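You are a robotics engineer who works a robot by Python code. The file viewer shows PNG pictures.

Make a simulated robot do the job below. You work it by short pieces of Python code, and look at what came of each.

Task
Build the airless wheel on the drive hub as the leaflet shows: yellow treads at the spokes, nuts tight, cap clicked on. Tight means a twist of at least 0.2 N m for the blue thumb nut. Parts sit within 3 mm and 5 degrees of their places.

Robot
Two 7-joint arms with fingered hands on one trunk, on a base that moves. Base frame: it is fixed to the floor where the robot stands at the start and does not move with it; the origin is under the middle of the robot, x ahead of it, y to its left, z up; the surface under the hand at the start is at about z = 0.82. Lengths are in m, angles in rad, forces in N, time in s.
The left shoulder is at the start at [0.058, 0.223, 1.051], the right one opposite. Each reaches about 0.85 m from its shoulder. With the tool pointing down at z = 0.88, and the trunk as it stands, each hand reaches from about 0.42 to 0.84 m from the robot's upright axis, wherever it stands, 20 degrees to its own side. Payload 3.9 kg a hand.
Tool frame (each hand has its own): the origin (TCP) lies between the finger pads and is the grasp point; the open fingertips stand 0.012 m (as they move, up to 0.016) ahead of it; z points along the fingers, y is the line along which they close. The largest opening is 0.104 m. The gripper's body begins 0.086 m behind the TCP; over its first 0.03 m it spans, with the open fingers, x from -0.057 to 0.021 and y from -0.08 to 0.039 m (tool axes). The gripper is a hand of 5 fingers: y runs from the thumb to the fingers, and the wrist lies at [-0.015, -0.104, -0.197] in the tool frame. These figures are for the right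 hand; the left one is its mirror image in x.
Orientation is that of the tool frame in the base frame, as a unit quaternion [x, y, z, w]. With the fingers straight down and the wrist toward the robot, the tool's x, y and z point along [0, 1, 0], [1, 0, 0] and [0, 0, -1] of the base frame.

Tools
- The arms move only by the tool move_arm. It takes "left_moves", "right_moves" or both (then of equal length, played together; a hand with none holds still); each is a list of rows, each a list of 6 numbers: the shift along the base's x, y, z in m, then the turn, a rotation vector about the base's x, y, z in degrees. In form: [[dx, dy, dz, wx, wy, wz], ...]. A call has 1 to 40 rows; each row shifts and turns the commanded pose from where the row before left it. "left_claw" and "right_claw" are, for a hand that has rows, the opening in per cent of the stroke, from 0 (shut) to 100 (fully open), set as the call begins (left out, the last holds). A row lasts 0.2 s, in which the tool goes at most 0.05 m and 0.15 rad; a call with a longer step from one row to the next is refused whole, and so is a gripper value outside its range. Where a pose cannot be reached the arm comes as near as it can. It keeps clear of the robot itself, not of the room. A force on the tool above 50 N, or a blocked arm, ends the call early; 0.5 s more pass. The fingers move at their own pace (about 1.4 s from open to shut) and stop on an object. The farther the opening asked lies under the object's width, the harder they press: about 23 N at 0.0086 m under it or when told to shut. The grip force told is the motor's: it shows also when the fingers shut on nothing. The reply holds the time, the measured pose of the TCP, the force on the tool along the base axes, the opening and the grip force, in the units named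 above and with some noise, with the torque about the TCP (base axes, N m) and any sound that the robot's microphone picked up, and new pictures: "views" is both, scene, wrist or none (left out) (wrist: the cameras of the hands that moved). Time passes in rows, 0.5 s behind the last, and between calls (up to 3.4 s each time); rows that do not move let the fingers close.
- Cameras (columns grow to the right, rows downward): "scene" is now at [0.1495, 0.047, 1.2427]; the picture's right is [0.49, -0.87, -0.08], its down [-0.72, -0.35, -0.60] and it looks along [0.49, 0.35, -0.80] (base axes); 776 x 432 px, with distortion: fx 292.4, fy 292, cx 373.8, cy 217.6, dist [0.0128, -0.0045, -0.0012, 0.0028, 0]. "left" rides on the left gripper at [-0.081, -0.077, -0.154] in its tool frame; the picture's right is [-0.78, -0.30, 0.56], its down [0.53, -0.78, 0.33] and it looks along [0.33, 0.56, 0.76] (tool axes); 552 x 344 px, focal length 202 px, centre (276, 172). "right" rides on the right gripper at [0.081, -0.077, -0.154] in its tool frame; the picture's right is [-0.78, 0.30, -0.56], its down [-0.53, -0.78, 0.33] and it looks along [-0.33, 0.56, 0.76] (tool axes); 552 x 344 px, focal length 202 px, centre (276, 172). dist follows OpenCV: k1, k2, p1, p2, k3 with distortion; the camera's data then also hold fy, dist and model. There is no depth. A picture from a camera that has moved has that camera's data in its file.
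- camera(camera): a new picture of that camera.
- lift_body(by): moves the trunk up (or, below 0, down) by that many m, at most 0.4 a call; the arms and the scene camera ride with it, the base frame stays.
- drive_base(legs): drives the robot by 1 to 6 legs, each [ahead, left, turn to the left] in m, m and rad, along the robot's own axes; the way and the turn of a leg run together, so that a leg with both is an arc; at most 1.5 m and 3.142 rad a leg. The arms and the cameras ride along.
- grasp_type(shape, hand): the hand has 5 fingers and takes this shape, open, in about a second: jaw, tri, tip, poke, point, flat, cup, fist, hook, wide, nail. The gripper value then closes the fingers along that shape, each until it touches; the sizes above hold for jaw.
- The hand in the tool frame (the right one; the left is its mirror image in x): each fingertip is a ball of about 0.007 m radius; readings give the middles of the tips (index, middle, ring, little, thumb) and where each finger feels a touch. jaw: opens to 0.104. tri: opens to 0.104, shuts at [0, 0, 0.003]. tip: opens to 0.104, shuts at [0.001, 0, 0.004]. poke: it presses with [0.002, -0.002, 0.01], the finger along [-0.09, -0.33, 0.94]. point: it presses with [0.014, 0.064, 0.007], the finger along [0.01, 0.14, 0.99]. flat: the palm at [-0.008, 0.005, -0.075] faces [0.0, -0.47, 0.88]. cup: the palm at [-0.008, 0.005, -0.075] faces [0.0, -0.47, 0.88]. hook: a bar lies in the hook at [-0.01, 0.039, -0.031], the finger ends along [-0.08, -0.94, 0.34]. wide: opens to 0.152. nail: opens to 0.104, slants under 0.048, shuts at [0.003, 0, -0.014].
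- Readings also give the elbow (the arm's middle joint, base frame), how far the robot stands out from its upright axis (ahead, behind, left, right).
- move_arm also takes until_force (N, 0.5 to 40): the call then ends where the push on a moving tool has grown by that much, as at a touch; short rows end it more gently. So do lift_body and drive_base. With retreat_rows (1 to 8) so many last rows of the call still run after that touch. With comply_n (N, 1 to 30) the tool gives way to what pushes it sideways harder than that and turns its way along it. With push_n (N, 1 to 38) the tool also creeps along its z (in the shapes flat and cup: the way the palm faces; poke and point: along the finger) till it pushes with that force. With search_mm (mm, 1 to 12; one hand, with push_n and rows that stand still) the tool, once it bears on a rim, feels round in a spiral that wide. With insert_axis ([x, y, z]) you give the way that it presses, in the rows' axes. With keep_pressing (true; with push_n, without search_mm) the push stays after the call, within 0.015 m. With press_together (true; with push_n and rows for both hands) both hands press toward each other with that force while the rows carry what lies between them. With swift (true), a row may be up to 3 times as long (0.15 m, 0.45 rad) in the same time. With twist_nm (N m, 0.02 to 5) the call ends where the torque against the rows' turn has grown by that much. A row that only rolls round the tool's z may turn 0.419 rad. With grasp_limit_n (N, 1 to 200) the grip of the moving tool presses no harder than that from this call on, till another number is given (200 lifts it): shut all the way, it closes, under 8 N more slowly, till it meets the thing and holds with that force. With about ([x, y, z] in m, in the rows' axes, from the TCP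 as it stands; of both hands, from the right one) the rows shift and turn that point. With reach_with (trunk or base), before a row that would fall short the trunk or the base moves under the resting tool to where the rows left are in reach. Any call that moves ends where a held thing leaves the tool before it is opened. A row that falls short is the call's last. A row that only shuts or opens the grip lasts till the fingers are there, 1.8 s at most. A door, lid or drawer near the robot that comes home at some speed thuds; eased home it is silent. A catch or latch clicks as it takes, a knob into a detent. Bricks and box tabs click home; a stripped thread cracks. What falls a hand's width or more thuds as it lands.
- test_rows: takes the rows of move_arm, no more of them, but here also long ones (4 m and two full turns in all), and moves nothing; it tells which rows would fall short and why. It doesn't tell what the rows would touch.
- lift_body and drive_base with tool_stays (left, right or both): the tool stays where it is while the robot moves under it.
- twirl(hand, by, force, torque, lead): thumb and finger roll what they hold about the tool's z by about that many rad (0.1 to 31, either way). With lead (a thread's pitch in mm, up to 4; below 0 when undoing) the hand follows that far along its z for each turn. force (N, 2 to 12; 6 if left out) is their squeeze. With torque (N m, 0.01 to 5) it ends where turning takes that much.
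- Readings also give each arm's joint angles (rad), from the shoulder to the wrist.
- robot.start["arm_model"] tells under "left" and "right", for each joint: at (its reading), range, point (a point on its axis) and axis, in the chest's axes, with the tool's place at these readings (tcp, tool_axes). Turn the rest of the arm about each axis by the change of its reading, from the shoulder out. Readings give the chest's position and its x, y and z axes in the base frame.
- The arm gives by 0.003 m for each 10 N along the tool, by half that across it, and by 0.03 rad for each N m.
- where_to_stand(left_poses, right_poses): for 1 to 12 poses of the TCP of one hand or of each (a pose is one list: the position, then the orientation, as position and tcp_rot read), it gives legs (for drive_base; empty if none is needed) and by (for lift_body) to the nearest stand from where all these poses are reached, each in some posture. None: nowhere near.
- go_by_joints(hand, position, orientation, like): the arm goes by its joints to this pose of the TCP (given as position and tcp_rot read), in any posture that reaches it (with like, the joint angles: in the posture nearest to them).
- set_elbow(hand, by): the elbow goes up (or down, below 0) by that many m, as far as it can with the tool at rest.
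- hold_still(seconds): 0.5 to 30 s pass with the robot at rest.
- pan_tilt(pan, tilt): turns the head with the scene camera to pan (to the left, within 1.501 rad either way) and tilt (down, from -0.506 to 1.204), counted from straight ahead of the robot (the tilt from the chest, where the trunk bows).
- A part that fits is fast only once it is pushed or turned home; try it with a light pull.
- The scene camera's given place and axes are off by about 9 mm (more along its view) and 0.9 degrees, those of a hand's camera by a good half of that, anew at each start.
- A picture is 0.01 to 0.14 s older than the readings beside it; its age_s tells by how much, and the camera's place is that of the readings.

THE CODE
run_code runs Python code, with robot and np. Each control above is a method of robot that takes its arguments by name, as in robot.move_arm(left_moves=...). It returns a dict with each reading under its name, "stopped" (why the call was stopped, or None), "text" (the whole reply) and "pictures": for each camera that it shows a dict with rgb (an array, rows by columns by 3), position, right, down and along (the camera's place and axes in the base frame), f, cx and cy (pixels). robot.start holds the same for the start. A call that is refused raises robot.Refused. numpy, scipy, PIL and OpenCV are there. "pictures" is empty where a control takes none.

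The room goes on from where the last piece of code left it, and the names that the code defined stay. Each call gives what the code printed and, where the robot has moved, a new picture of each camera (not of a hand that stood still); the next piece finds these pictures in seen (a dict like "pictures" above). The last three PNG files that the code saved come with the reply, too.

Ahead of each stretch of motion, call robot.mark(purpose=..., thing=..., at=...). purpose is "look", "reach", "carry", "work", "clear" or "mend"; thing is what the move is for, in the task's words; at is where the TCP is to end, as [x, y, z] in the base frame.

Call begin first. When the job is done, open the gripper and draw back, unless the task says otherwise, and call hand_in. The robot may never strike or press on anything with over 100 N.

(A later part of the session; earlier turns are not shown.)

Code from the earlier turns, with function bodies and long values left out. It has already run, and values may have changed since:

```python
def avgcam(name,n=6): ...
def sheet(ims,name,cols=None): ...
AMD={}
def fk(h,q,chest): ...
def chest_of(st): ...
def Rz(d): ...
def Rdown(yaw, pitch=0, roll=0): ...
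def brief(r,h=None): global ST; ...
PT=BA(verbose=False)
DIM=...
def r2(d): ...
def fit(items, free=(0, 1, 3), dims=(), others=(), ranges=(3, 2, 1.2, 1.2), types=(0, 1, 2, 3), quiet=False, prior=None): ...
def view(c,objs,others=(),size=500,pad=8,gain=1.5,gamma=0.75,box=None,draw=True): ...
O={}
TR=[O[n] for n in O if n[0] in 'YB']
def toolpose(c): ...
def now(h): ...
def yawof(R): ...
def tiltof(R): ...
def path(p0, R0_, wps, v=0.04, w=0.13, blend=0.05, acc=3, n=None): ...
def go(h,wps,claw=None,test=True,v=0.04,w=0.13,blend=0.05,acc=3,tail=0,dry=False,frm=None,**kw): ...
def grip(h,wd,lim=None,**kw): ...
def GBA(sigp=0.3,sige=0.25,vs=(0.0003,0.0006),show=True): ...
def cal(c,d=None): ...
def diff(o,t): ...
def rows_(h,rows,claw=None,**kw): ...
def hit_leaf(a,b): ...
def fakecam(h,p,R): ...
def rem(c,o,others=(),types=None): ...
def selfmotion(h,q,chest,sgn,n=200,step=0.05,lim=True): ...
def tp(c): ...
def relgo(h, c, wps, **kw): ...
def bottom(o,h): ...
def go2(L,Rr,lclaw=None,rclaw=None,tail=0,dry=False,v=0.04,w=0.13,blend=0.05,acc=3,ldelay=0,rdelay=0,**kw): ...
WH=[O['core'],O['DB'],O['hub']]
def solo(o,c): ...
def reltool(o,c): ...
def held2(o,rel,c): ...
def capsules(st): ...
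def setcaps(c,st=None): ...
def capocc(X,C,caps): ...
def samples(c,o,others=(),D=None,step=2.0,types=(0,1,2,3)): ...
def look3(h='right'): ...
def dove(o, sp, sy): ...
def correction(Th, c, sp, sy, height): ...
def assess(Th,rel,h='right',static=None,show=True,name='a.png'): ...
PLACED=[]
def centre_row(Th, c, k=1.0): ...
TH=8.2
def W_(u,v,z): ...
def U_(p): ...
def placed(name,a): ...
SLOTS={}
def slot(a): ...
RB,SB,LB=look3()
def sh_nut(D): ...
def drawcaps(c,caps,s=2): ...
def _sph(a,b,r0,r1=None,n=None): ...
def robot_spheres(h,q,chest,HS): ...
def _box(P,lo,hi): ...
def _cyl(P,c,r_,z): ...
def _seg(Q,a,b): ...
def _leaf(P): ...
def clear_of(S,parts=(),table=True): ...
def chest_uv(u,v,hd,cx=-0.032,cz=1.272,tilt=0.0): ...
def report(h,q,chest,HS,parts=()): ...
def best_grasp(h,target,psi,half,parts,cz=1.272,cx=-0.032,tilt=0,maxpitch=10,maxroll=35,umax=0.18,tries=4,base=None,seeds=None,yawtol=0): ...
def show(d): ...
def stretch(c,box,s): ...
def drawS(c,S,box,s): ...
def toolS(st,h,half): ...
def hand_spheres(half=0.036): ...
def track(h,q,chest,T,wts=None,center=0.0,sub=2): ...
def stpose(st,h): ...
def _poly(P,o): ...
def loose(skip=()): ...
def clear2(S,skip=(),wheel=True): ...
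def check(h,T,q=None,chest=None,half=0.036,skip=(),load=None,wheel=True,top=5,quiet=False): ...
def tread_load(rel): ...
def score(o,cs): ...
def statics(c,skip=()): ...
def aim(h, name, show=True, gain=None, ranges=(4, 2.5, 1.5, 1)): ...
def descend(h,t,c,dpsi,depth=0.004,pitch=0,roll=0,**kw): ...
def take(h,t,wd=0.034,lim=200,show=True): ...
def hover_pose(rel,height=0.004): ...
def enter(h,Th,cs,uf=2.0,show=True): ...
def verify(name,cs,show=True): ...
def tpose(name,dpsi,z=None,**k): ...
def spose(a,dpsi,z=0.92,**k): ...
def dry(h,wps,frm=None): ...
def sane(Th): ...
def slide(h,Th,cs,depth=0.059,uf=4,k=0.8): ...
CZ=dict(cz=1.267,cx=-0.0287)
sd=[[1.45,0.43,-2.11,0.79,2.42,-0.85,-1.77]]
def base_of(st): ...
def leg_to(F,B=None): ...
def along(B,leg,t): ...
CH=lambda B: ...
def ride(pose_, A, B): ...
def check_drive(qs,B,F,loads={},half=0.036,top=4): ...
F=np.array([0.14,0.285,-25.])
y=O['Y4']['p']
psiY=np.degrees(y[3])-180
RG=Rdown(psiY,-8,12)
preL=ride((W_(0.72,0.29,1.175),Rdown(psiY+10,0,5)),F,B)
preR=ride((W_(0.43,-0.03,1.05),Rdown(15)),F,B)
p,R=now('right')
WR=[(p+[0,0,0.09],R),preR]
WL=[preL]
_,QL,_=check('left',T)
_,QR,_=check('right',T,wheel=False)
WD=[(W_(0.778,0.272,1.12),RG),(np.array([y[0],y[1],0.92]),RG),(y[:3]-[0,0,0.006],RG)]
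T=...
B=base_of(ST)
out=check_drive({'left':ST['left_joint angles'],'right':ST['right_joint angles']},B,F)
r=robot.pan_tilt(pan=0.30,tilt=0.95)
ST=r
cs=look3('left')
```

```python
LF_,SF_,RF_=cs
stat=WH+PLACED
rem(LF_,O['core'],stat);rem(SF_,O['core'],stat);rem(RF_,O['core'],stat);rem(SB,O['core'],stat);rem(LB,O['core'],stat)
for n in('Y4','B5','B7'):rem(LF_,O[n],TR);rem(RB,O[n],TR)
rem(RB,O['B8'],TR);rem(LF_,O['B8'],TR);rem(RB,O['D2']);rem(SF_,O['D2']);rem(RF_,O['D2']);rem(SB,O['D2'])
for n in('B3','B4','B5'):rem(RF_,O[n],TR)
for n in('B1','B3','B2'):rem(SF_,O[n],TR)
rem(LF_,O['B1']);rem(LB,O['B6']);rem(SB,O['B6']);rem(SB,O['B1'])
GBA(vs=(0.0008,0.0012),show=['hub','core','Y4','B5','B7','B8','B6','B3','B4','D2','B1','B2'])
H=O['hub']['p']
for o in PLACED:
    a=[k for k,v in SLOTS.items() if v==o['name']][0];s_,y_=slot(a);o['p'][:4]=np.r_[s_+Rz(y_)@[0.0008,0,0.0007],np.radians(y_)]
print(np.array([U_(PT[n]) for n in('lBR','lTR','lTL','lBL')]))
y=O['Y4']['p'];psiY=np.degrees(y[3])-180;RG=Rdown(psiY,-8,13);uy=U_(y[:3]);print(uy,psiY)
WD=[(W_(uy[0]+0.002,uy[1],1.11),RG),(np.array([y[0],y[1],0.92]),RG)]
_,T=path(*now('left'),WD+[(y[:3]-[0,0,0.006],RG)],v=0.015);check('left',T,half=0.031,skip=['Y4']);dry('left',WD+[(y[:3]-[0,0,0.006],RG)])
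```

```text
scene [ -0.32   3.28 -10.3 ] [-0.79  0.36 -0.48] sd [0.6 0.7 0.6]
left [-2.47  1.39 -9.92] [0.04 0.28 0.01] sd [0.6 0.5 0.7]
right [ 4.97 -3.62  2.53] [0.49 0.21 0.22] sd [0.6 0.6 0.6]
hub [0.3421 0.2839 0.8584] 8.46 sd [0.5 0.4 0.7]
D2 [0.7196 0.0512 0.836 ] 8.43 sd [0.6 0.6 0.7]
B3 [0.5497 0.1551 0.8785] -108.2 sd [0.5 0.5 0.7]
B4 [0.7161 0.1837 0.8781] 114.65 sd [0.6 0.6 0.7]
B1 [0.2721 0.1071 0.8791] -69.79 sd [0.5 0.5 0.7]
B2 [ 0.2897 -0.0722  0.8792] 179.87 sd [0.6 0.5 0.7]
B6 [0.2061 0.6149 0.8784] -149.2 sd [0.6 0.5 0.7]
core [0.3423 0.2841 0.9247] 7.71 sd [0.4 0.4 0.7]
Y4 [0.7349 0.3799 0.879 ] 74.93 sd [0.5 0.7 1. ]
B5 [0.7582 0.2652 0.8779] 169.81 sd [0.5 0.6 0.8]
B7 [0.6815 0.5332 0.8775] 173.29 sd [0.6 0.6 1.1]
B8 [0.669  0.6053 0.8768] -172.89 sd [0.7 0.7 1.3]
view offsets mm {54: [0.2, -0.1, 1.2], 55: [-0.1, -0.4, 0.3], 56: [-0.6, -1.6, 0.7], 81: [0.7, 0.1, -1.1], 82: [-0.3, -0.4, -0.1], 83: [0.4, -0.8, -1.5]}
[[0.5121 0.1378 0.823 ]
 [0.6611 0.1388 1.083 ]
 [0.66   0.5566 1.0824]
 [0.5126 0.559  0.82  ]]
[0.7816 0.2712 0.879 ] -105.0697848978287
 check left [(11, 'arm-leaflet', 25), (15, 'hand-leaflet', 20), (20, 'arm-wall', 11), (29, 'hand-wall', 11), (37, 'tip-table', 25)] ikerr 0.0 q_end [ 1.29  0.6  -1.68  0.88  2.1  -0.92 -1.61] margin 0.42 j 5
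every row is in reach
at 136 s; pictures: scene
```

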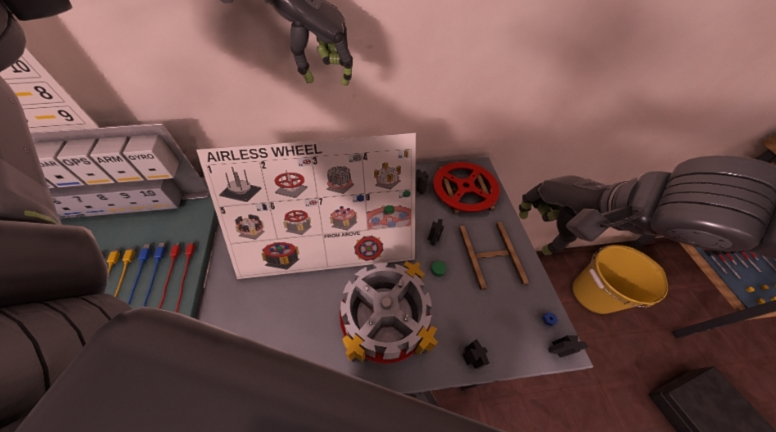

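```python
RG=Rdown(psiY,-10,14)
r=go('left',[(W_(uy[0]+0.002,uy[1],1.10),RG),(W_(uy[0]+0.002,uy[1],0.975),RG)],v=0.03,tail=1)
_,T=path(*now('left'),[(y[:3]-[0,0,0.006],RG)],v=0.012);check('left',T,half=0.031,skip=['Y4'])
Q=selfmotion('left',ST['left_joint angles'],chest_of(ST),1,30)
for q in Q[::6]:print(np.round(q,2),round(fk('left',q,chest_of(ST))[2][3][2]-fk('left',Q[0],chest_of(ST))[2][3][2],3));check('left',T,q,half=0.031,skip=['Y4'],top=3)
t,c=aim('left','Y4')
sc=setcaps(avgcam('scene',3));p_,R_,f,b,a=robot_spheres('left',ST['left_joint angles'],chest_of(ST),hand_spheres(0.031));print('fk minus reading',p_-now('left')[0])
drawS(sc,np.vstack([b,a[8:]]),(120,0,420,200),4).save('b.png')
```

```text
t 138.3 stopped None base [0.098, 0.3044, -0.288] chest [0.0727, 0.3109, 1.2692]
left p [0.7358, 0.38, 0.9727] F [-1.0, 0.5, -1.0] M [-0.02, 0.01, -0.01] w 0.0487 gf 0.0 q [1.644, 0.66, -2.028, 1.096, 2.281, -0.899, -1.503]
   left joints allow a turn about the tool's z of : [1.047, -0.698]
  at [0.7344 0.3798 0.974 ] err mm [-2.5 -0.4 -1. ] rot err [ 0.14 -0.03 -0.24] rows 11
 check left [(11, 'hand-leaflet', 5), (19, 'arm-leaflet', 11), (26, 'arm-wall', 0), (35, 'hand-wall', 0), (36, 'tip-table', 11)] ikerr 0.0 q_end [ 1.35  0.6  -1.82  0.93  2.16 -0.85 -1.6 ] margin 0.54 j 3
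[ 1.64  0.66 -2.03  1.1   2.28 -0.9  -1.5 ] 0.0
 check left [(11, 'hand-leaflet', 5), (19, 'arm-leaflet', 11), (26, 'arm-wall', 0)] ikerr 0.0 q_end [ 1.35  0.6  -1.82  0.93  2.16 -0.85 -1.6 ] margin 0.54 j 3
[ 1.73  0.62 -2.22  1.1   2.47 -0.84 -1.58] 0.021
 check left [(11, 'hand-leaflet', 5), (26, 'arm-leaflet', 11), (26, 'arm-wall', 0)] ikerr 0.0 q_end [ 1.41  0.59 -1.96  0.93  2.29 -0.81 -1.64] margin 0.35 j 3
[ 1.8   0.57 -2.39  1.1   2.67 -0.79 -1.68] 0.039
 check left [(11, 'hand-leaflet', 5), (26, 'arm-wall', 0), (31, 'arm-leaflet', 11)] ikerr 0.0 q_end [ 1.46  0.57 -2.09  0.93  2.42 -0.77 -1.69] margin 0.17 j 3
Y4 [0.7338 0.3798 0.8789] [74.27  0.    0.  ] res [(127, 0.13)]
  seen minus map (array([-1.2, -0. , -0.1]), np.float64(-0.66)) in tool [-23.3  16.8  90.7]
fk minus reading [ 0.0018 -0.0007  0.0005]
at 138 s; pictures: scene, left, a.png, b.png
```

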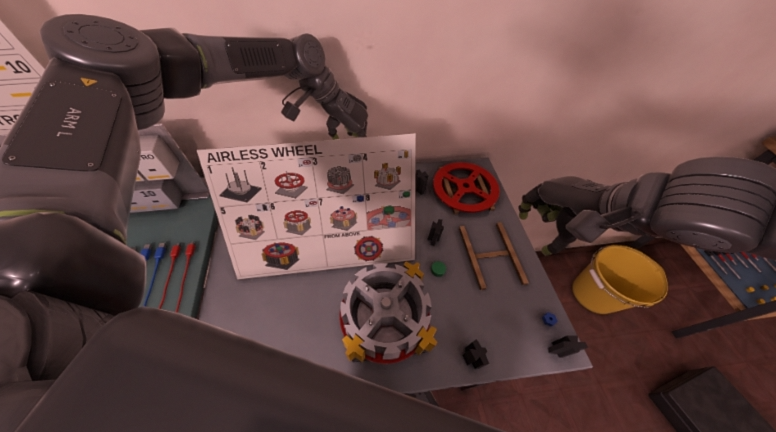

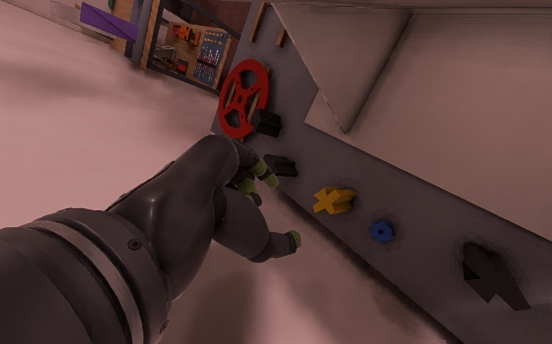

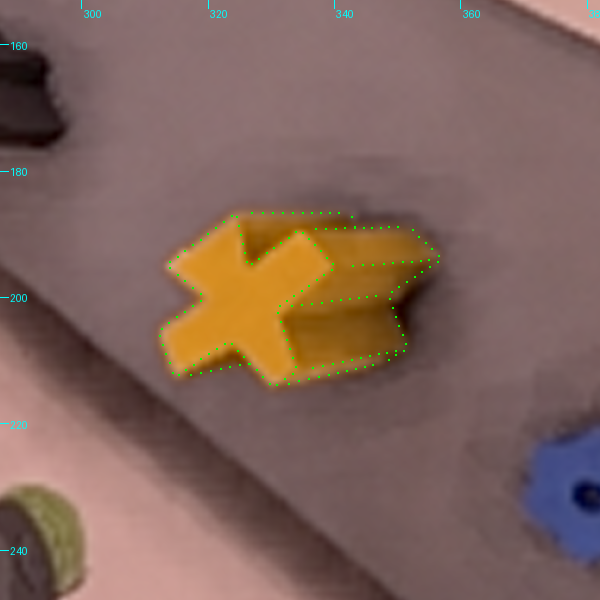

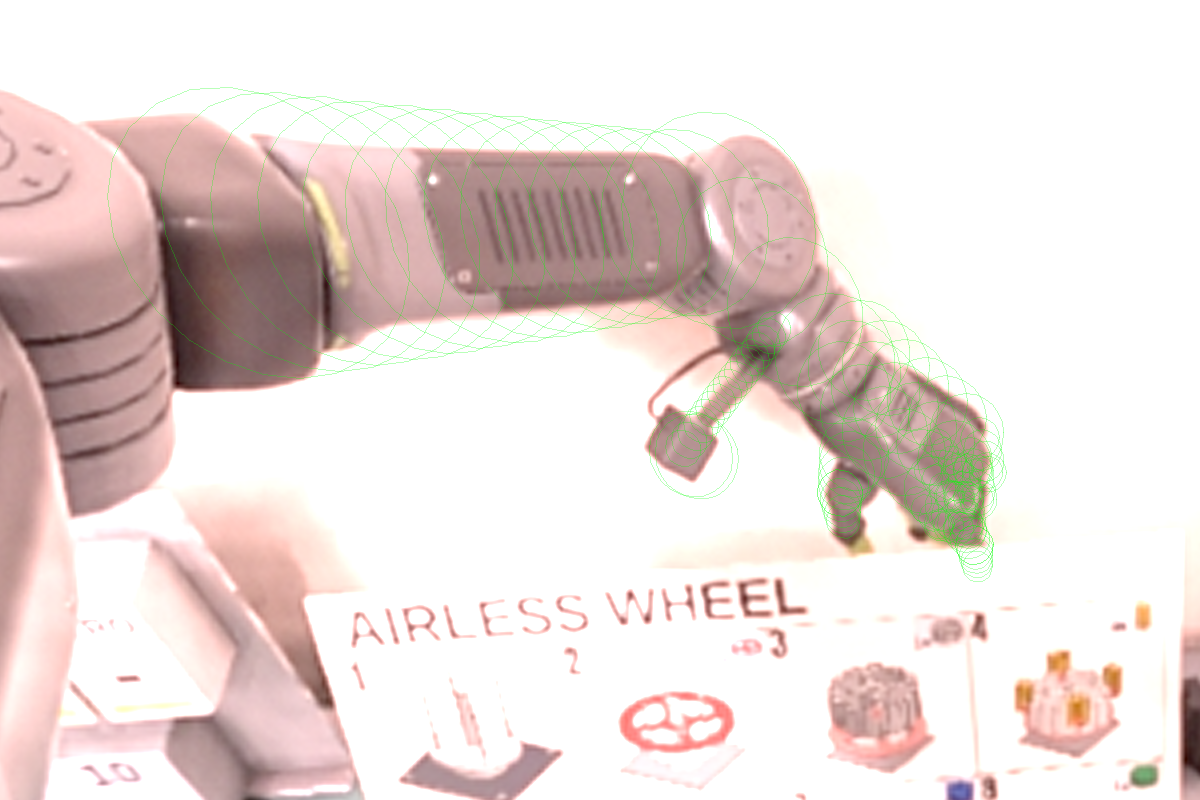

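```python
_hs=hand_spheres
def hand_spheres(half=0.036):
    f,b=_hs(half);return f,np.vstack([b,[[0.087,-0.087,-0.168,0.019]]])
yy=t['p']
for pit,rol in((-10,14),(-10,10),(-10,18),(-6,18),(-6,22),(-14,18),(-10,22)):
    RG=Rdown(np.degrees(yy[3])-180,pit,rol);g=yy[:3]+Rz(np.degrees(yy[3]))@[0.0012,0,-0.0065]
    _,T=path(*now('left'),[(g+W_(0.003,0,0.07),RG),(g+[0,0,0.025],RG),(g,RG)],v=0.01,blend=0.01);print(pit,rol,end='');check('left',T,half=0.031,skip=['Y4'],top=4)
```

```text
-10 14 check left [(10, 'hand-leaflet', 6), (18, 'arm-leaflet', 13), (25, 'arm-wall', 5), (34, 'hand-wall', 5)] ikerr 0.0 q_end [ 1.34  0.61 -1.79  0.93  2.13 -0.86 -1.61] margin 0.54 j 3
-10 10 check left [(13, 'arm-wall', 5), (19, 'hand-leaflet', 7), (20, 'arm-leaflet', 13), (22, 'hand-wall', 5)] ikerr 0.0 q_end [ 1.33  0.56 -1.78  0.82  2.16 -0.96 -1.61] margin 0.54 j 3
-10 18 check left [(3, 'hand-leaflet', 5), (13, 'arm-leaflet', 13), (26, 'arm-wall', 0), (35, 'hand-wall', 0)] ikerr 0.0 q_end [ 1.34  0.65 -1.8   1.02  2.1  -0.77 -1.61] margin 0.54 j 3
-6 18 check left [(7, 'hand-leaflet', 5), (8, 'arm-leaflet', 13), (26, 'arm-wall', 0), (35, 'hand-wall', 0)] ikerr 0.0 q_end [ 1.3   0.67 -1.74  0.99  2.17 -0.8  -1.69] margin 0.54 j 3
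-6 22 check left [(1, 'hand-leaflet', 4), (2, 'arm-leaflet', 13), (26, 'arm-wall', 0), (35, 'hand-wall', 0)] ikerr 0.0 q_end [ 1.29  0.71 -1.74  1.06  2.15 -0.71 -1.7 ] margin 0.54 j 3
-14 18 check left [(-2, 'hand-leaflet', 6), (18, 'arm-leaflet', 13), (26, 'arm-wall', 0), (34, 'tip-table', 13)] ikerr 0.0 q_end [ 1.38  0.64 -1.87  1.04  2.03 -0.76 -1.52] margin 0.54 j 3
-10 22 check left [(-3, 'hand-leaflet', 5), (8, 'arm-leaflet', 13), (26, 'arm-wall', 0), (35, 'hand-wall', 0)] ikerr 0.0 q_end [ 1.33  0.69 -1.81  1.1   2.07 -0.69 -1.61] margin 0.54 j 3
at 138 s; pictures: none, as the robot has not moved
```

```python
RG=Rdown(np.degrees(yy[3])-180,-10,11.5);g=yy[:3]+Rz(np.degrees(yy[3]))@[0.0012,0,-0.0065]
def guarded(h,wps,uf=6,**k): return go(h,wps,v=0.005,w=0.03,acc=1,blend=0.01,until_force=uf,**k)
r=guarded('left',[(g+W_(0.003,0,0.07),RG),(g+[0,0,0.028],RG)],tail=1)
assert r['stopped'] is None
t,c=aim('left','Y4');yy=t['p']
RG=Rdown(np.degrees(yy[3])-180,-10,11.5);g=yy[:3]+Rz(np.degrees(yy[3]))@[0.0012,0,-0.0065]
_,T=path(*now('left'),[(g,RG)],v=0.01);out,_,_=check('left',T,half=0.031,skip=['Y4']);assert out[0][0]>8
r=guarded('left',[(g,RG)],tail=1)
assert r['stopped'] is None
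c=setcaps(avgcam('left',3));u=dict(t);u['p']=t['p'].copy();fit([(u,[c])],(0,1,2,3),ranges=(3,2,1.2),prior=[.004,.004,.0006,.1,1,1])
p,R=toolpose(c);print('tcp in the tread frame',(p-u['p'][:3])@Rz(np.degrees(u['p'][3]))*1000,np.array(ST['left_fingertips'])[[0,4]])
sheet([view(c,[u],size=600,pad=25,gain=2.2)],'a.png')
```

```text
t 141.8 stopped None base [0.098, 0.3044, -0.288] chest [0.0717, 0.3109, 1.2667]
left p [0.7347, 0.3811, 0.9003] F [0.8, -0.5, -0.5] M [0.02, 0.0, 0.01] w 0.0487 gf 0.1 q [1.482, 0.585, -2.0, 0.929, 2.327, -0.887, -1.614]
   left joints allow a turn about the tool's z of : [0.524, -0.698]
  at [0.736  0.38   0.9015] err mm [ 1.9 -1.   1.1] rot err [-0.01 -0.15  0.09] rows 16
Y4 [0.7358 0.3781 0.8777] [75.05  0.    0.  ] res [(164, 0.17)]
  seen minus map (array([ 0.9, -1.8, -1.3]), np.float64(0.12)) in tool [-4.4  6.  22.7]
 check left [(19, 'arm-wall', 1), (20, 'hand-leaflet', 0), (22, 'arm-leaflet', 6), (28, 'hand-wall', 1), (34, 'tip-table', 6)] ikerr 0.0 q_end [ 1.37  0.56 -1.88  0.85  2.24 -0.9  -1.62] margin 0.54 j 5
t 143.7 stopped None base [0.098, 0.3044, -0.288] chest [0.0718, 0.3108, 1.2667]
left p [0.7352, 0.3806, 0.8692] F [-0.2, 0.1, 0.0] M [0.01, -0.02, -0.05] w 0.0487 gf 0.0 q [1.405, 0.553, -1.969, 0.857, 2.323, -0.867, -1.644]
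   left joints allow a turn about the tool's z of : [0.349, -0.698]
  at [0.7358 0.3824 0.8708] err mm [-0.3  3.1 -0.4] rot err [0.09 0.08 0.32] rows 8
Y4 [0.7366 0.3799 0.8766] [75.67  0.    0.  ] res [(165, 0.18)]
tcp in the tread frame [ 2.2327  1.3398 -5.8254] [[ 0.0003  0.0321  0.004 ]
 [ 0.0002 -0.0332  0.0023]]
at 144 s; pictures: scene, left, a.png
```

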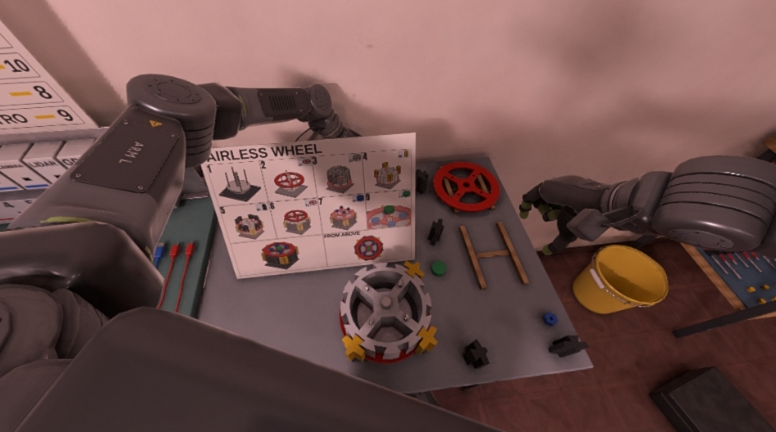

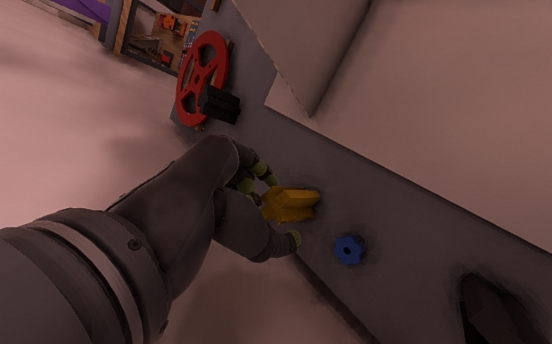

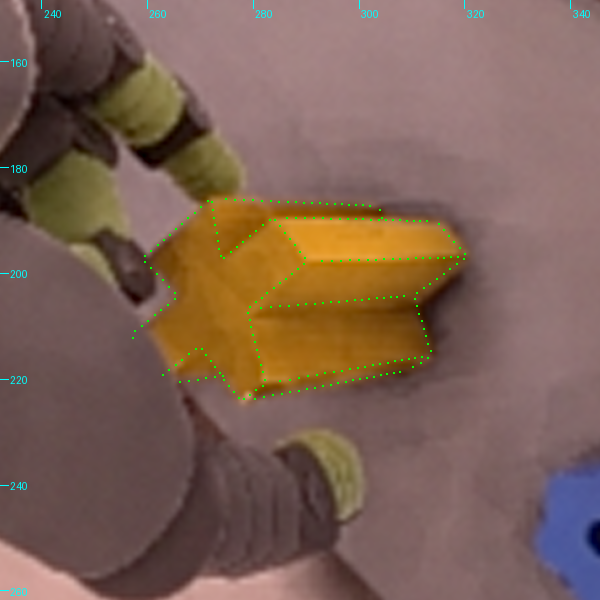

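```python
r=grip('left',0.025,lim=200)
c=setcaps(avgcam('left',4));Th=dict(name='Th',kind='ytread',p=u['p'].copy())
fit([(Th,[c])],(0,1,2,3,4,5),ranges=(3,2,1.2,1),prior=[.003,.003,.0007,.1,.05,.05]);print('moved by',diff(Th,u['p']))
relT=reltool(Th,c);sheet([view(c,[Th],size=600,pad=25,gain=2.2)],'a.png')
sp,sy=slot(1);pt,Rt=hover_pose(relT);p,R=now('left');print(yawof(Rt))
WU=[(p+W_(0.003,0,0.05),R),(p+W_(0.003,0,0.13),R),(p+W_(-0.01,0,0.30),R)]
WC=[(W_(0.58,0.29,1.175),Rt),(pt+[0,0,0.05],Rt),(pt,Rt)]
_,T=path(p,R,WU+WC+[(pt-[0,0,0.04],Rt)],v=0.015,blend=0.03);check('left',T,half=0.023,skip=['Y4'],load=tread_load(relT),wheel=False,top=7)
dry('left',WU+WC+[(pt-[0,0,0.04],Rt)])
```

```text
t 144.9 stopped None base [0.098, 0.3044, -0.288] chest [0.0718, 0.3108, 1.2667]
left p [0.7353, 0.3809, 0.8694] F [0.0, -0.6, 0.4] M [0.0, -0.04, 0.0] w 0.0306 gf 19.5 q [1.405, 0.553, -1.969, 0.857, 2.323, -0.866, -1.644]
   left_mean force : [0.02, -0.31, 0.15]
   left_touch : [[0.0, 0.0186, 0.0035], None, None, None, [-0.0002, -0.0158, 0.0017]]
   right_mean force : [0.04, 0.09, 0.12]
   left joints allow a turn about the tool's z of : [0.349, -0.698]
[[ 0.0015  0.0217  0.0029]
 [ 0.0087 -0.004  -0.053 ]
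 [-0.0002 -0.0211  0.0017]]
Th [0.7365 0.3791 0.8768] [76.73  2.32 -0.89] res [(143, 0.15)]
moved by (array([-0.1, -0.8,  0.2]), np.float64(1.06), array([ 2.32, -0.89]))
-128.70071392644064
 check left [(16, 'arm-wall', 7), (17, 'hand-leaflet', 4), (25, 'hand-wall', 7), (26, 'arm-leaflet', 0), (33, 'load-leaflet', 29), (34, 'load-N3', 1), (34, 'tip-table', 0)] ikerr 0.0 q_end [ 1.28  1.07 -1.71  2.31  1.44 -0.88 -0.86] margin 0.13 j 4
every row is in reach
at 145 s; pictures: scene, left, a.png
```

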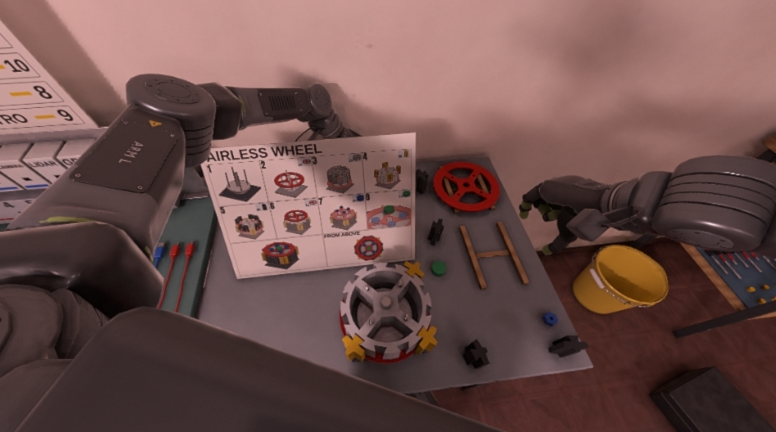

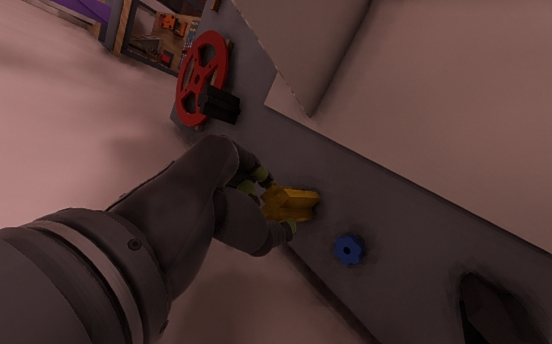

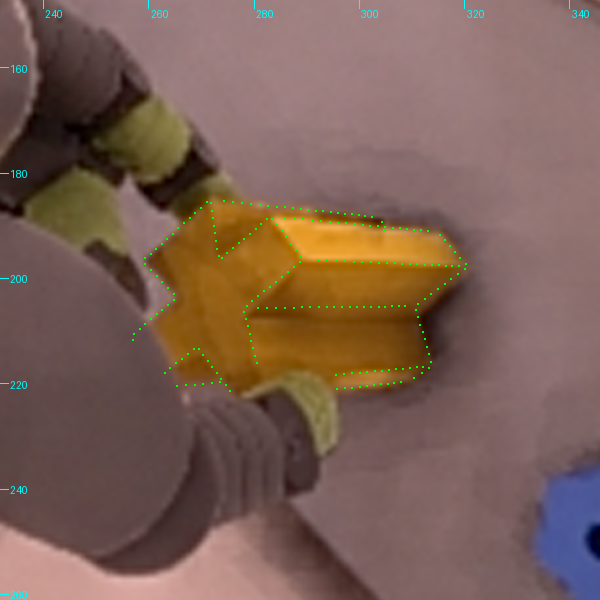

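```python
robot.mark(purpose='carry',thing='yellow tread',at=[sp[0],sp[1],0.94])
r=go('left',WU+WC,v=0.025,blend=0.03,tail=2)
Th,cs=assess(Th,relT,'left')
```

```text
t 151.9 stopped None base [0.098, 0.3044, -0.288] chest [0.0712, 0.3113, 1.265]
left p [0.3977, 0.36, 0.979] F [0.5, -0.1, -0.9] M [0.01, 0.0, 0.01] w 0.0306 gf 15.1 q [1.81, 0.998, -2.161, 2.351, 1.646, -0.7, -0.852]
   left_mean force : [0.19, 0.09, -0.85]
   left_touch : [[0.0006, 0.0172, 0.004], None, None, None, [0.0009, -0.0161, 0.0022]]
   right_mean force : [0.63, -0.28, 0.29]
   left joints allow a turn about the tool's z of : [3.491, -0.524]
  at [0.3983 0.3596 0.9808] err mm [-0.1 -0.6 -0.6] rot err [-0.15  0.45 -0.36] rows 34
own (array([0.4 , 0.28, 4.04]), array([ 0.53, -2.18, -1.84]))
Th [0.397  0.3548 0.9875] [50.97  2.19 -0.96] res [(169, 0.17)]
all ['left'] (array([0.39, 0.13, 3.74]), array([ 0.6 , -2.31, -1.75]))
at 152 s; pictures: scene, left, a.png
```

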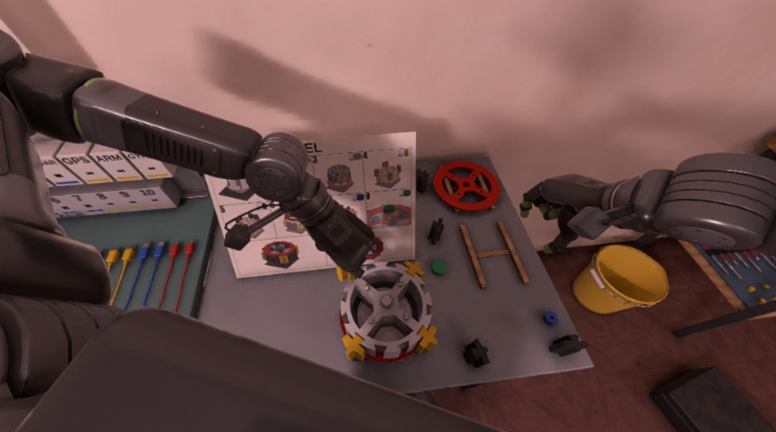

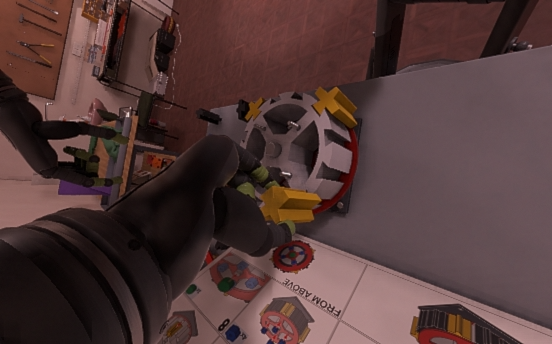

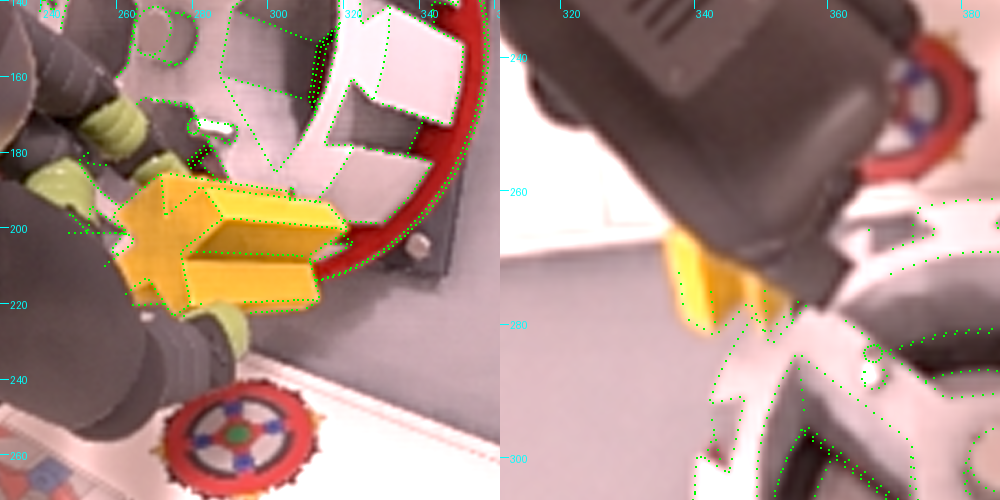

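```python
def finger_depth(Th,c,h):
    # how far under the tread's top the lowest gripping fingertip reaches
    p,R=tp(c);tips=np.array(ST[h+'_fingertips'])[[0,4]]@R.T+p;return Th['p'][2]-tips[:,2].min()+0.0075
Th,cs=enter('left',Th,cs)
if dove(Th,sp,sy)[0][2]<-5 and ST['stopped'] is None:
    fd=finger_depth(Th,cs[0],'left');print('fingers reach',fd)
    r,left_=slide('left',Th,cs,depth=DIM['tH']-fd-0.001)
```

```text
row [ 0.0004  0.0018 -0.0021 -2.2019  0.9271  1.7473]
t 154.0 stopped None base [0.098, 0.3044, -0.288] chest [0.0713, 0.3114, 1.265]
left p [0.3975, 0.361, 0.9684] F [0.5, 0.6, -0.4] M [0.0, 0.02, -0.03] w 0.0307 gf 14.5 q [1.763, 1.033, -2.175, 2.346, 1.606, -0.642, -0.859]
   left_touch : [[0.0006, 0.018, 0.0041], None, None, None, [-0.0003, -0.0169, 0.0019]]
   left joints allow a turn about the tool's z of : [3.491, -0.524]
  at [0.3967 0.3597 0.9685] yaw -127.16 tilt [ -3.17 -12.35]
own (array([-1.71, -0.32, -7.15]), array([-1.06,  0.69,  1.45]))
Th [0.3958 0.3578 0.9776] [54.1  -1.49 -0.53] res [(166, 0.19), (26, 0.18)]
all ['left', 'right'] (array([-1.19,  0.49, -5.65]), array([-1.31,  0.88,  1.39]))
fingers reach 0.020289515362282455
t 156.5 stopped stopped in row 8 (left hand): the force on the tool changed by as much as was asked; the commanded pose now lies on the row's line, as far along as the tool got base [0.098, 0.3044, -0.288] chest [0.072, 0.3112, 1.2694]
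left p [0.3988, 0.3604, 0.9375] F [-1.0, -0.4, 0.9] M [-0.03, 0.05, -0.01] w 0.0262 gf 11.2 q [1.621, 1.012, -2.135, 2.286, 1.532, -0.628, -0.885]
   left_touch : [[-0.0015, 0.0174, 0.0036], None, None, None, [0.0004, -0.0174, 0.0026]]
   left joints allow a turn about the tool's z of : [3.84, -0.873]
   stopped in row 8 (left hand) : the force on the tool changed by as much as was asked; the commanded pose now lies on the row's line, as far along as the tool got
  at [0.3983 0.3593 0.9384] yaw -128.06 tilt [ -2.92 -12.25]
 sank 30.2 of 31.8
at 157 s; pictures: scene, left, a.png
```

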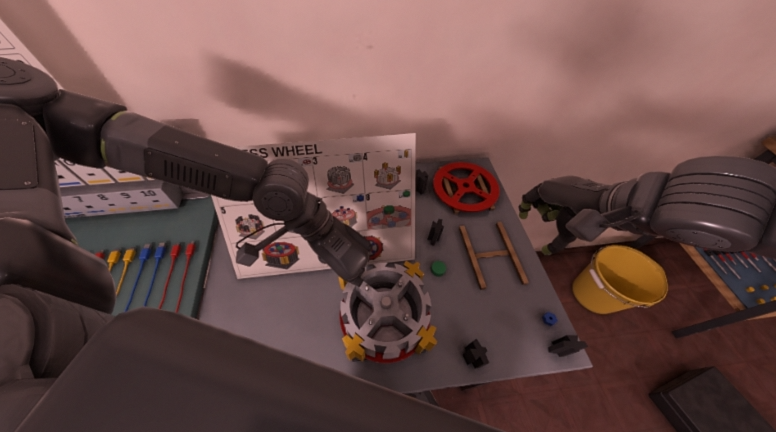

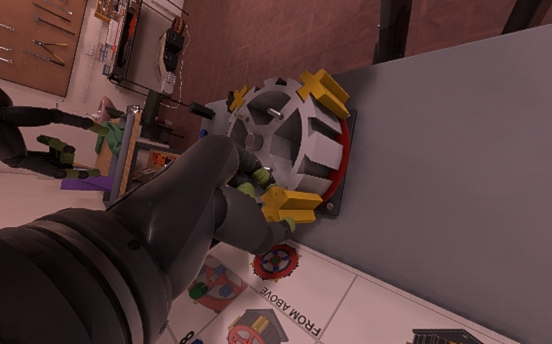

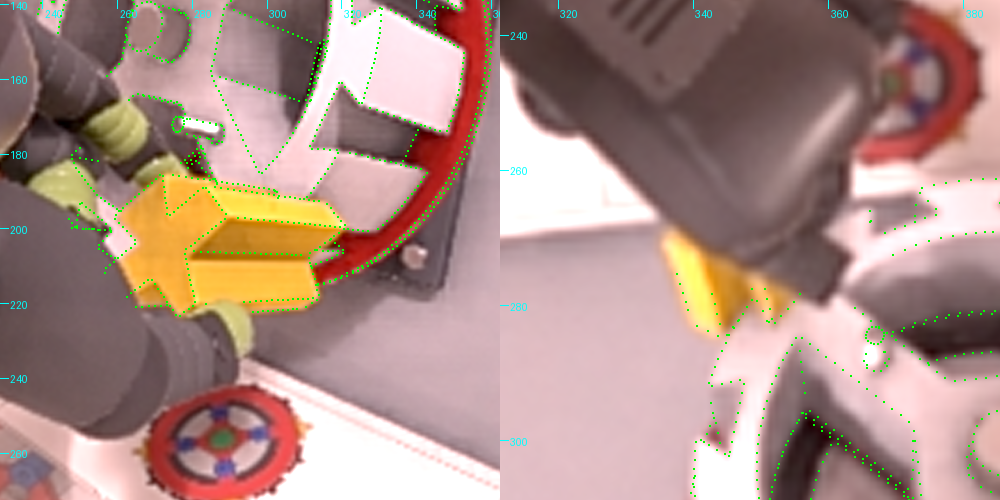

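```python
import inspect
p,R=now('left')
robot.mark(purpose='clear',thing='yellow tread',at=[float(x) for x in p+[0,0,0.05]])
r=grip('left',0.050)
print(r['text'][-300:])
placed('Y4',1)
cs=look3('left');use=verify('Y4',cs)
sheet([view(c,[O['Y4'],O['core']],WH+PLACED,size=520,gain=2.0,draw=False) for c in cs[:2]],'a.png')
```

```text
t 158.3 stopped None base [0.098, 0.3045, -0.288] chest [0.071, 0.3127, 1.2693]
left p [0.3995, 0.36, 0.9395] F [2.4, 4.7, 8.7] M [-0.2, 0.21, -0.04] w 0.0525 gf 0.1 q [1.627, 1.018, -2.131, 2.288, 1.546, -0.628, -0.899]
   left_mean force : [0.86, 1.35, 4.64]
   left_touch : [[-0.0031, 0.0372, 0.0117], None, None, None, None]
   right_mean force : [-0.07, -0.24, 0.02]
   left joints allow a turn about the tool's z of : [3.84, -0.873]
[[ 0.0007  0.034   0.0041]
 [ 0.0096 -0.0042 -0.0469]
 [-0.0002 -0.0338  0.003 ]]
-0.873]
trunk travel left (down, up): [-0.383, 0.008]
robot x, y, heading: [0.098, 0.3045, -0.288]
stands out: [0.446, 0.308, 0.566, 0.561]
chest position: [0.071, 0.3127, 1.2693]
chest axes: [[0.9598, -0.2807, -0.001], [0.2807, 0.9598, -0.0007], [0.0012, 0.0004, 1.0]]
head pan, tilt: [0.302, 0.949]
Y4 slot 1 radial, along, top over core (mm) [-1.4  0.3 -0.5] yaw -0.4 ['left', 'right']
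at 158 s; pictures: scene, left, a.png
```

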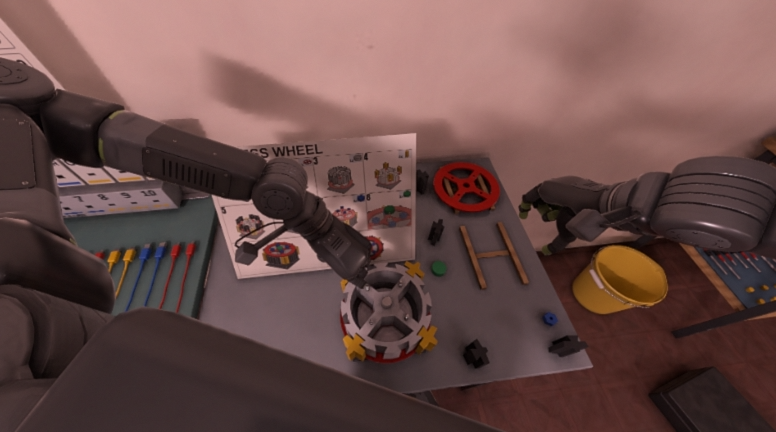

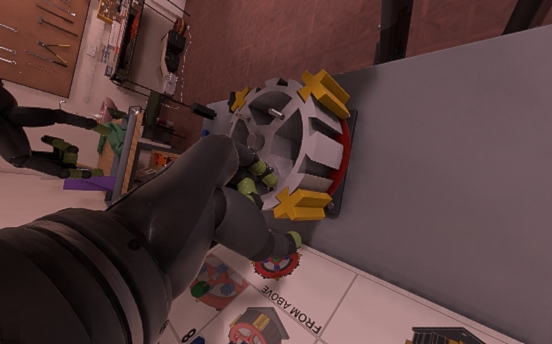

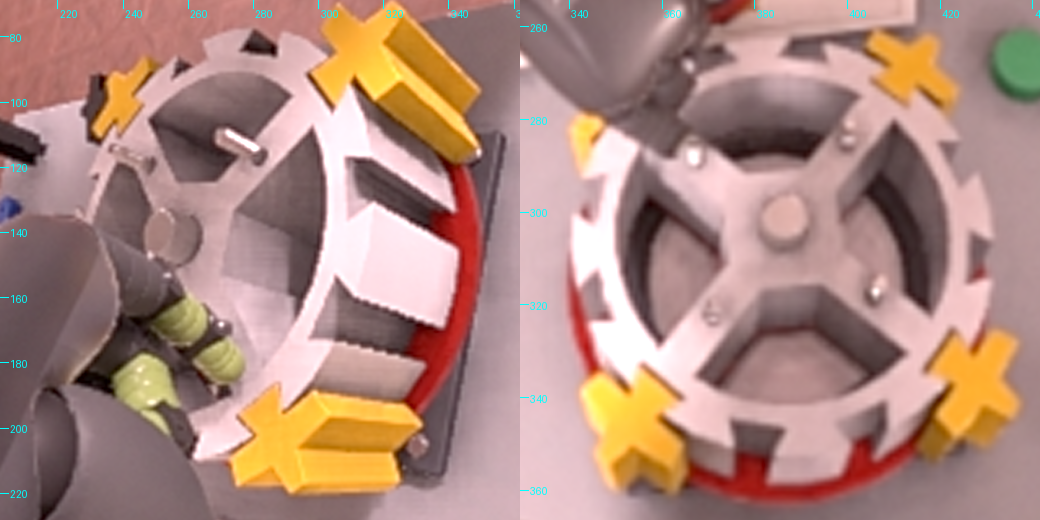

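```python
for n in ['B6','B7','B8','B5','B4','N3','N4']:print(n,np.round(O[n]['p'][:3],4),np.round(np.degrees(O[n]['p'][3]),1),np.round(U_(O[n]['p'][:3]),3))
print(AMD['left']['rng'],AMD['right']['rng'])
print(ST['left_elbow'] if 'left_elbow' in ST else [k for k in ST])
```

```text
B6 [0.2061 0.6149 0.8784] -149.2 [0.292 0.579 0.878]
B7 [0.6815 0.5332 0.8775] 173.3 [0.751 0.431 0.878]
B8 [0.669  0.6053 0.8768] -172.9 [0.749 0.504 0.877]
B5 [0.7582 0.2652 0.8779] 169.8 [0.788 0.154 0.878]
B4 [0.7161 0.1837 0.8781] 114.6 [0.735 0.08  0.878]
N3 [0.7282 0.4472 0.834 ] 0.0 [0.785 0.339 0.834]
N4 [0.6714 0.6749 0.834 ] 0.0 [0.761 0.572 0.834]
[[-1.1519  2.9671]
 [-0.4014  2.5656]
 [-2.5656  2.5656]
 [ 0.0349  2.5133]
 [-2.8623  2.8623]
 [-2.0071  2.0071]
 [-3.002   3.002 ]] [[-1.1519  2.9671]
 [-0.4014  2.5656]
 [-2.5656  2.5656]
 [ 0.0349  2.5133]
 [-2.8623  2.8623]
 [-2.0071  2.0071]
 [-3.002   3.002 ]]
[0.4251, 0.7215, 1.268]
at 158 s; pictures: none, as the robot has not moved
```

```python
for n in ('B7','B8','B5','B4'):O[n]['p'][2]=0.8788
p0,R0=now('left');print(p0,yawof(R0),tiltof(R0))
b=O['B8']['p'][:3];Rg=Rdown(-83,-4,-7)
def trial(wps,skip=('B8',),half=0.036,load=None,q=None,frm=None):
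    f=frm or (p0,R0);rows,T=path(f[0],f[1],wps);print(len(rows),'rows');return check('left',T,q=q,skip=skip,half=half,load=load,top=7)+(T,)
print('direct over')
w1=[(p0+[0,0,0.05],R0),(np.array([0.46,0.47,1.12]),Rdown(-105,0,0)),(np.array([0.58,0.58,1.17]),Rdown(-88,-3,-4)),(np.array([b[0],b[1],1.15]),Rg),(np.array([b[0],b[1],0.915]),Rg),(np.array([b[0],b[1],0.875]),Rg)]
out,Q,E,T=trial(w1)
print(np.round(Q[::4],2))
print('via side gap')
for zz in (1.0,1.05,1.1):
  for vv in (0.58,0.60,0.62):
    w2=[(p0+[0,0,0.05],R0),(W_(0.47,vv-0.03,zz),Rdown(-100,0,0)),(W_(0.60,vv,zz),Rdown(-88,-3,-4)),(W_(0.72,vv-0.02,zz),Rg),(np.array([b[0],b[1],zz-0.04]),Rg),(np.array([b[0],b[1],0.915]),Rg)]
    print(zz,vv);trial(w2)
```

```text
[0.4007 0.3605 0.9405] -128.12397994353466 [ -3.4194 -12.2013]
direct over
22 rows
 check left [(-18, 'tip-wheel', 0), (-1, 'tip-B7', 22), (3, 'hand-wheel', 0), (4, 'hand-B7', 22), (9, 'hand-leaflet', 20), (15, 'arm-panel', 22), (17, 'arm-wall', 22)] ikerr 0.0 q_end [ 1.23  0.99 -1.7   0.86  2.35 -1.17 -1.55] margin 0.17 j 4
[[ 1.63  1.02 -2.13  2.29  1.55 -0.63 -0.9 ]
 [ 1.81  1.25 -1.96  2.31  1.92 -0.91 -0.98]
 [ 1.96  1.45 -1.79  2.03  2.2  -1.31 -0.93]
 [ 1.95  1.31 -1.75  1.46  2.2  -1.53 -1.01]
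 [ 1.69  1.15 -1.76  1.11  2.24 -1.42 -1.23]
 [ 1.33  1.05 -1.74  0.95  2.33 -1.19 -1.47]]
via side gap
1.0 0.58
19 rows
 check left [(-26, 'tip-leaflet', 13), (-20, 'hand-leaflet', 13), (-18, 'tip-wheel', 0), (3, 'hand-wheel', 0), (17, 'arm-wall', 19), (26, 'tip-B7', 19), (27, 'hand-wall', 19)] ikerr 0.0 q_end [ 1.38  1.05 -1.84  0.96  2.39 -1.18 -1.49] margin 0.13 j 4
1.0 0.6
20 rows
 check left [(-18, 'tip-wheel', 0), (-15, 'hand-leaflet', 14), (-12, 'tip-leaflet', 13), (3, 'hand-wheel', 0), (17, 'arm-wall', 20), (26, 'tip-B7', 20), (27, 'hand-wall', 20)] ikerr 0.0 q_end [ 1.38  1.05 -1.83  0.96  2.39 -1.18 -1.49] margin 0.13 j 4
1.0 0.62
21 rows
 check left [(-18, 'tip-wheel', 0), (-4, 'hand-leaflet', 14), (-4, 'tip-leaflet', 14), (3, 'hand-wheel', 0), (12, 'hand-panel', 15), (13, 'tip-panel', 15), (17, 'arm-wall', 21)] ikerr 0.0 q_end [ 1.38  1.05 -1.82  0.96  2.38 -1.18 -1.49] margin 0.12 j 4
1.05 0.58
21 rows
 check left [(-18, 'tip-wheel', 0), (-14, 'hand-leaflet', 14), (-9, 'tip-leaflet', 14), (3, 'hand-wheel', 0), (17, 'arm-wall', 21), (26, 'tip-B7', 21), (27, 'hand-wall', 21)] ikerr 0.0 q_end [ 1.34  1.05 -1.76  0.95  2.34 -1.19 -1.47] margin 0.11 j 4
1.05 0.6
22 rows
 check left [(-18, 'tip-wheel', 0), (-8, 'tip-leaflet', 14), (-3, 'hand-leaflet', 14), (3, 'hand-wheel', 0), (17, 'arm-wall', 22), (26, 'tip-B7', 22), (27, 'hand-wall', 22)] ikerr 0.0 q_end [ 1.34  1.05 -1.75  0.95  2.33 -1.19 -1.47] margin 0.11 j 4
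1.05 0.62
23 rows
 check left [(-18, 'tip-wheel', 0), (-6, 'hand-leaflet', 15), (-6, 'tip-leaflet', 15), (3, 'hand-wheel', 0), (16, 'tip-panel', 16), (17, 'arm-wall', 23), (17, 'hand-panel', 16)] ikerr 0.0 q_end [ 1.33  1.05 -1.74  0.95  2.33 -1.2  -1.47] margin 0.11 j 4
1.1 0.58
22 rows
 check left [(-18, 'tip-wheel', 0), (0, 'tip-leaflet', 14), (3, 'hand-wheel', 0), (9, 'hand-leaflet', 22), (17, 'arm-wall', 22), (26, 'tip-B7', 22), (27, 'hand-wall', 22)] ikerr 0.0 q_end [ 1.31  1.05 -1.7   0.95  2.31 -1.2  -1.46] margin 0.1 j 4
1.1 0.6
23 rows
 check left [(-18, 'tip-wheel', 0), (3, 'hand-wheel', 0), (9, 'hand-leaflet', 23), (10, 'tip-leaflet', 15), (17, 'arm-wall', 23), (26, 'tip-B7', 23), (27, 'hand-wall', 23)] ikerr 0.0 q_end [ 1.3   1.05 -1.69  0.95  2.3  -1.21 -1.46] margin 0.1 j 4
1.1 0.62
24 rows
 check left [(-18, 'tip-wheel', 0), (3, 'hand-wheel', 0), (9, 'hand-leaflet', 24), (10, 'tip-leaflet', 15), (17, 'arm-wall', 24), (26, 'tip-B7', 24), (27, 'hand-wall', 24)] ikerr 0.0 q_end [ 1.29  1.06 -1.67  0.95  2.29 -1.21 -1.46] margin 0.1 j 4
at 158 s; pictures: none, as the robot has not moved
```

```python
def cost_path(h,wps,q,frm,skip,half,load=None,ignore=('wheel',),chest=None):
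    rows,T=path(frm[0],frm[1],wps);out,Q,E=check(h,T,q=q,skip=skip,half=half,load=load,quiet=True,chest=chest)
    return [o for o in out if not any(s in o[1] for s in ignore)],Q,E,T
import itertools,time
t0=time.time();res=[]
for du,dv,rl,yw in itertools.product((0,0.012),(0.0,0.015,0.03),(-7,-3),(-83,)):
    off=W_(du,dv,0)
    w=[(p0+[0,0,0.05],R0),(np.array([0.46,0.48,1.12]),Rdown(-105,0,0)),(np.array([0.57,0.60,1.155]),Rdown(-90,-3,-4)),(np.array([b[0],b[1],1.14])+off,Rdown(yw,-4,rl)),(np.array([b[0],b[1],0.915])+off*0.8,Rdown(yw,-4,rl)),(np.array([b[0],b[1]+0.002,0.895]),Rdown(yw,-4,rl)),(np.array([b[0],b[1]+0.002,0.875]),Rdown(yw,-4,rl))]
    o,Q,E,T=cost_path('left',w,None,(p0,R0),('B8',),0.0335)
    print(du,dv,rl,o[:6])
print(time.time()-t0)
for a in (2,3):
    pp,RR=spose(a,90,0.985)
    w=[(np.array([b[0],b[1],1.17]),Rg),(np.array([0.55,0.55,1.17]),Rdown(-100)),(np.array([pp[0]+0.03,pp[1]+0.04,1.04]),Rdown(yawof(RR)%360-360+15)),(pp,RR),(pp-[0,0,0.05],RR)]
    rows,T=path(np.array([b[0],b[1],0.875]),Rg,w);print(a,len(rows));o,Q2,E=check('left',T,q=Q[-1],skip=('B8',),wheel=False,top=6)
```

```text
0 0.0 -7 [(3, 'tip-B7', 22), (5, 'hand-B7', 22), (9, 'hand-leaflet', 20), (13, 'arm-panel', 22), (16, 'arm-wall', 22), (27, 'hand-wall', 22)]
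0 0.0 -3 [(0, 'hand-leaflet', 20), (3, 'tip-B7', 22), (5, 'hand-B7', 22), (13, 'arm-panel', 22), (30, 'arm-wall', 22), (34, 'hand-panel', 22)]
0 0.015 -7 [(3, 'tip-B7', 22), (5, 'hand-B7', 22), (13, 'arm-panel', 22), (13, 'hand-leaflet', 21), (16, 'arm-wall', 22), (27, 'hand-wall', 22)]
0 0.015 -3 [(3, 'tip-B7', 22), (5, 'hand-B7', 22), (8, 'hand-leaflet', 21), (13, 'arm-panel', 22), (30, 'arm-wall', 22), (31, 'hand-panel', 20)]
0 0.03 -7 [(3, 'tip-B7', 22), (5, 'hand-B7', 22), (13, 'arm-panel', 22), (13, 'hand-leaflet', 21), (16, 'arm-wall', 22), (23, 'hand-panel', 20)]
0 0.03 -3 [(3, 'tip-B7', 22), (5, 'hand-B7', 22), (8, 'hand-leaflet', 21), (13, 'arm-panel', 22), (24, 'hand-panel', 20), (30, 'arm-wall', 22)]
0.012 0.0 -7 [(3, 'tip-B7', 22), (5, 'hand-B7', 22), (6, 'arm-wall', 16), (13, 'arm-panel', 22), (13, 'hand-leaflet', 21), (16, 'hand-wall', 16)]
0.012 0.0 -3 [(3, 'tip-B7', 22), (5, 'hand-B7', 22), (5, 'hand-leaflet', 20), (13, 'arm-panel', 22), (19, 'arm-wall', 16), (27, 'hand-wall', 16)]
0.012 0.015 -7 [(3, 'tip-B7', 22), (5, 'hand-B7', 22), (6, 'arm-wall', 16), (13, 'arm-panel', 22), (13, 'hand-leaflet', 21), (16, 'hand-wall', 16)]
0.012 0.015 -3 [(3, 'tip-B7', 22), (5, 'hand-B7', 22), (8, 'hand-leaflet', 21), (13, 'arm-panel', 22), (19, 'arm-wall', 16), (27, 'hand-wall', 16)]
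0.012 0.03 -7 [(3, 'tip-B7', 22), (5, 'hand-B7', 22), (6, 'arm-wall', 16), (13, 'arm-panel', 22), (13, 'hand-leaflet', 21), (16, 'hand-wall', 16)]
0.012 0.03 -3 [(3, 'tip-B7', 22), (5, 'hand-B7', 22), (8, 'hand-leaflet', 21), (13, 'arm-panel', 22), (19, 'arm-wall', 16), (24, 'hand-panel', 20)]
2.4856793880462646
2 26
 check left [(1, 'tip-B7', 0), (4, 'hand-B7', 0), (9, 'hand-leaflet', 2), (13, 'arm-panel', 0), (17, 'arm-wall', 1), (27, 'hand-wall', 1)] ikerr 0.0 q_end [ 1.28  0.74 -1.7   2.07  1.87 -1.45 -1.71] margin 0.36 j 4
3 24
 check left [(1, 'tip-B7', 0), (4, 'hand-B7', 0), (8, 'hand-leaflet', 2), (13, 'arm-panel', 0), (17, 'arm-wall', 1), (27, 'hand-wall', 1)] ikerr 0.0 q_end [ 1.25  0.9  -1.76  2.28  1.74 -1.09 -1.22] margin 0.12 j 4
at 158 s; pictures: none, as the robot has not moved
```

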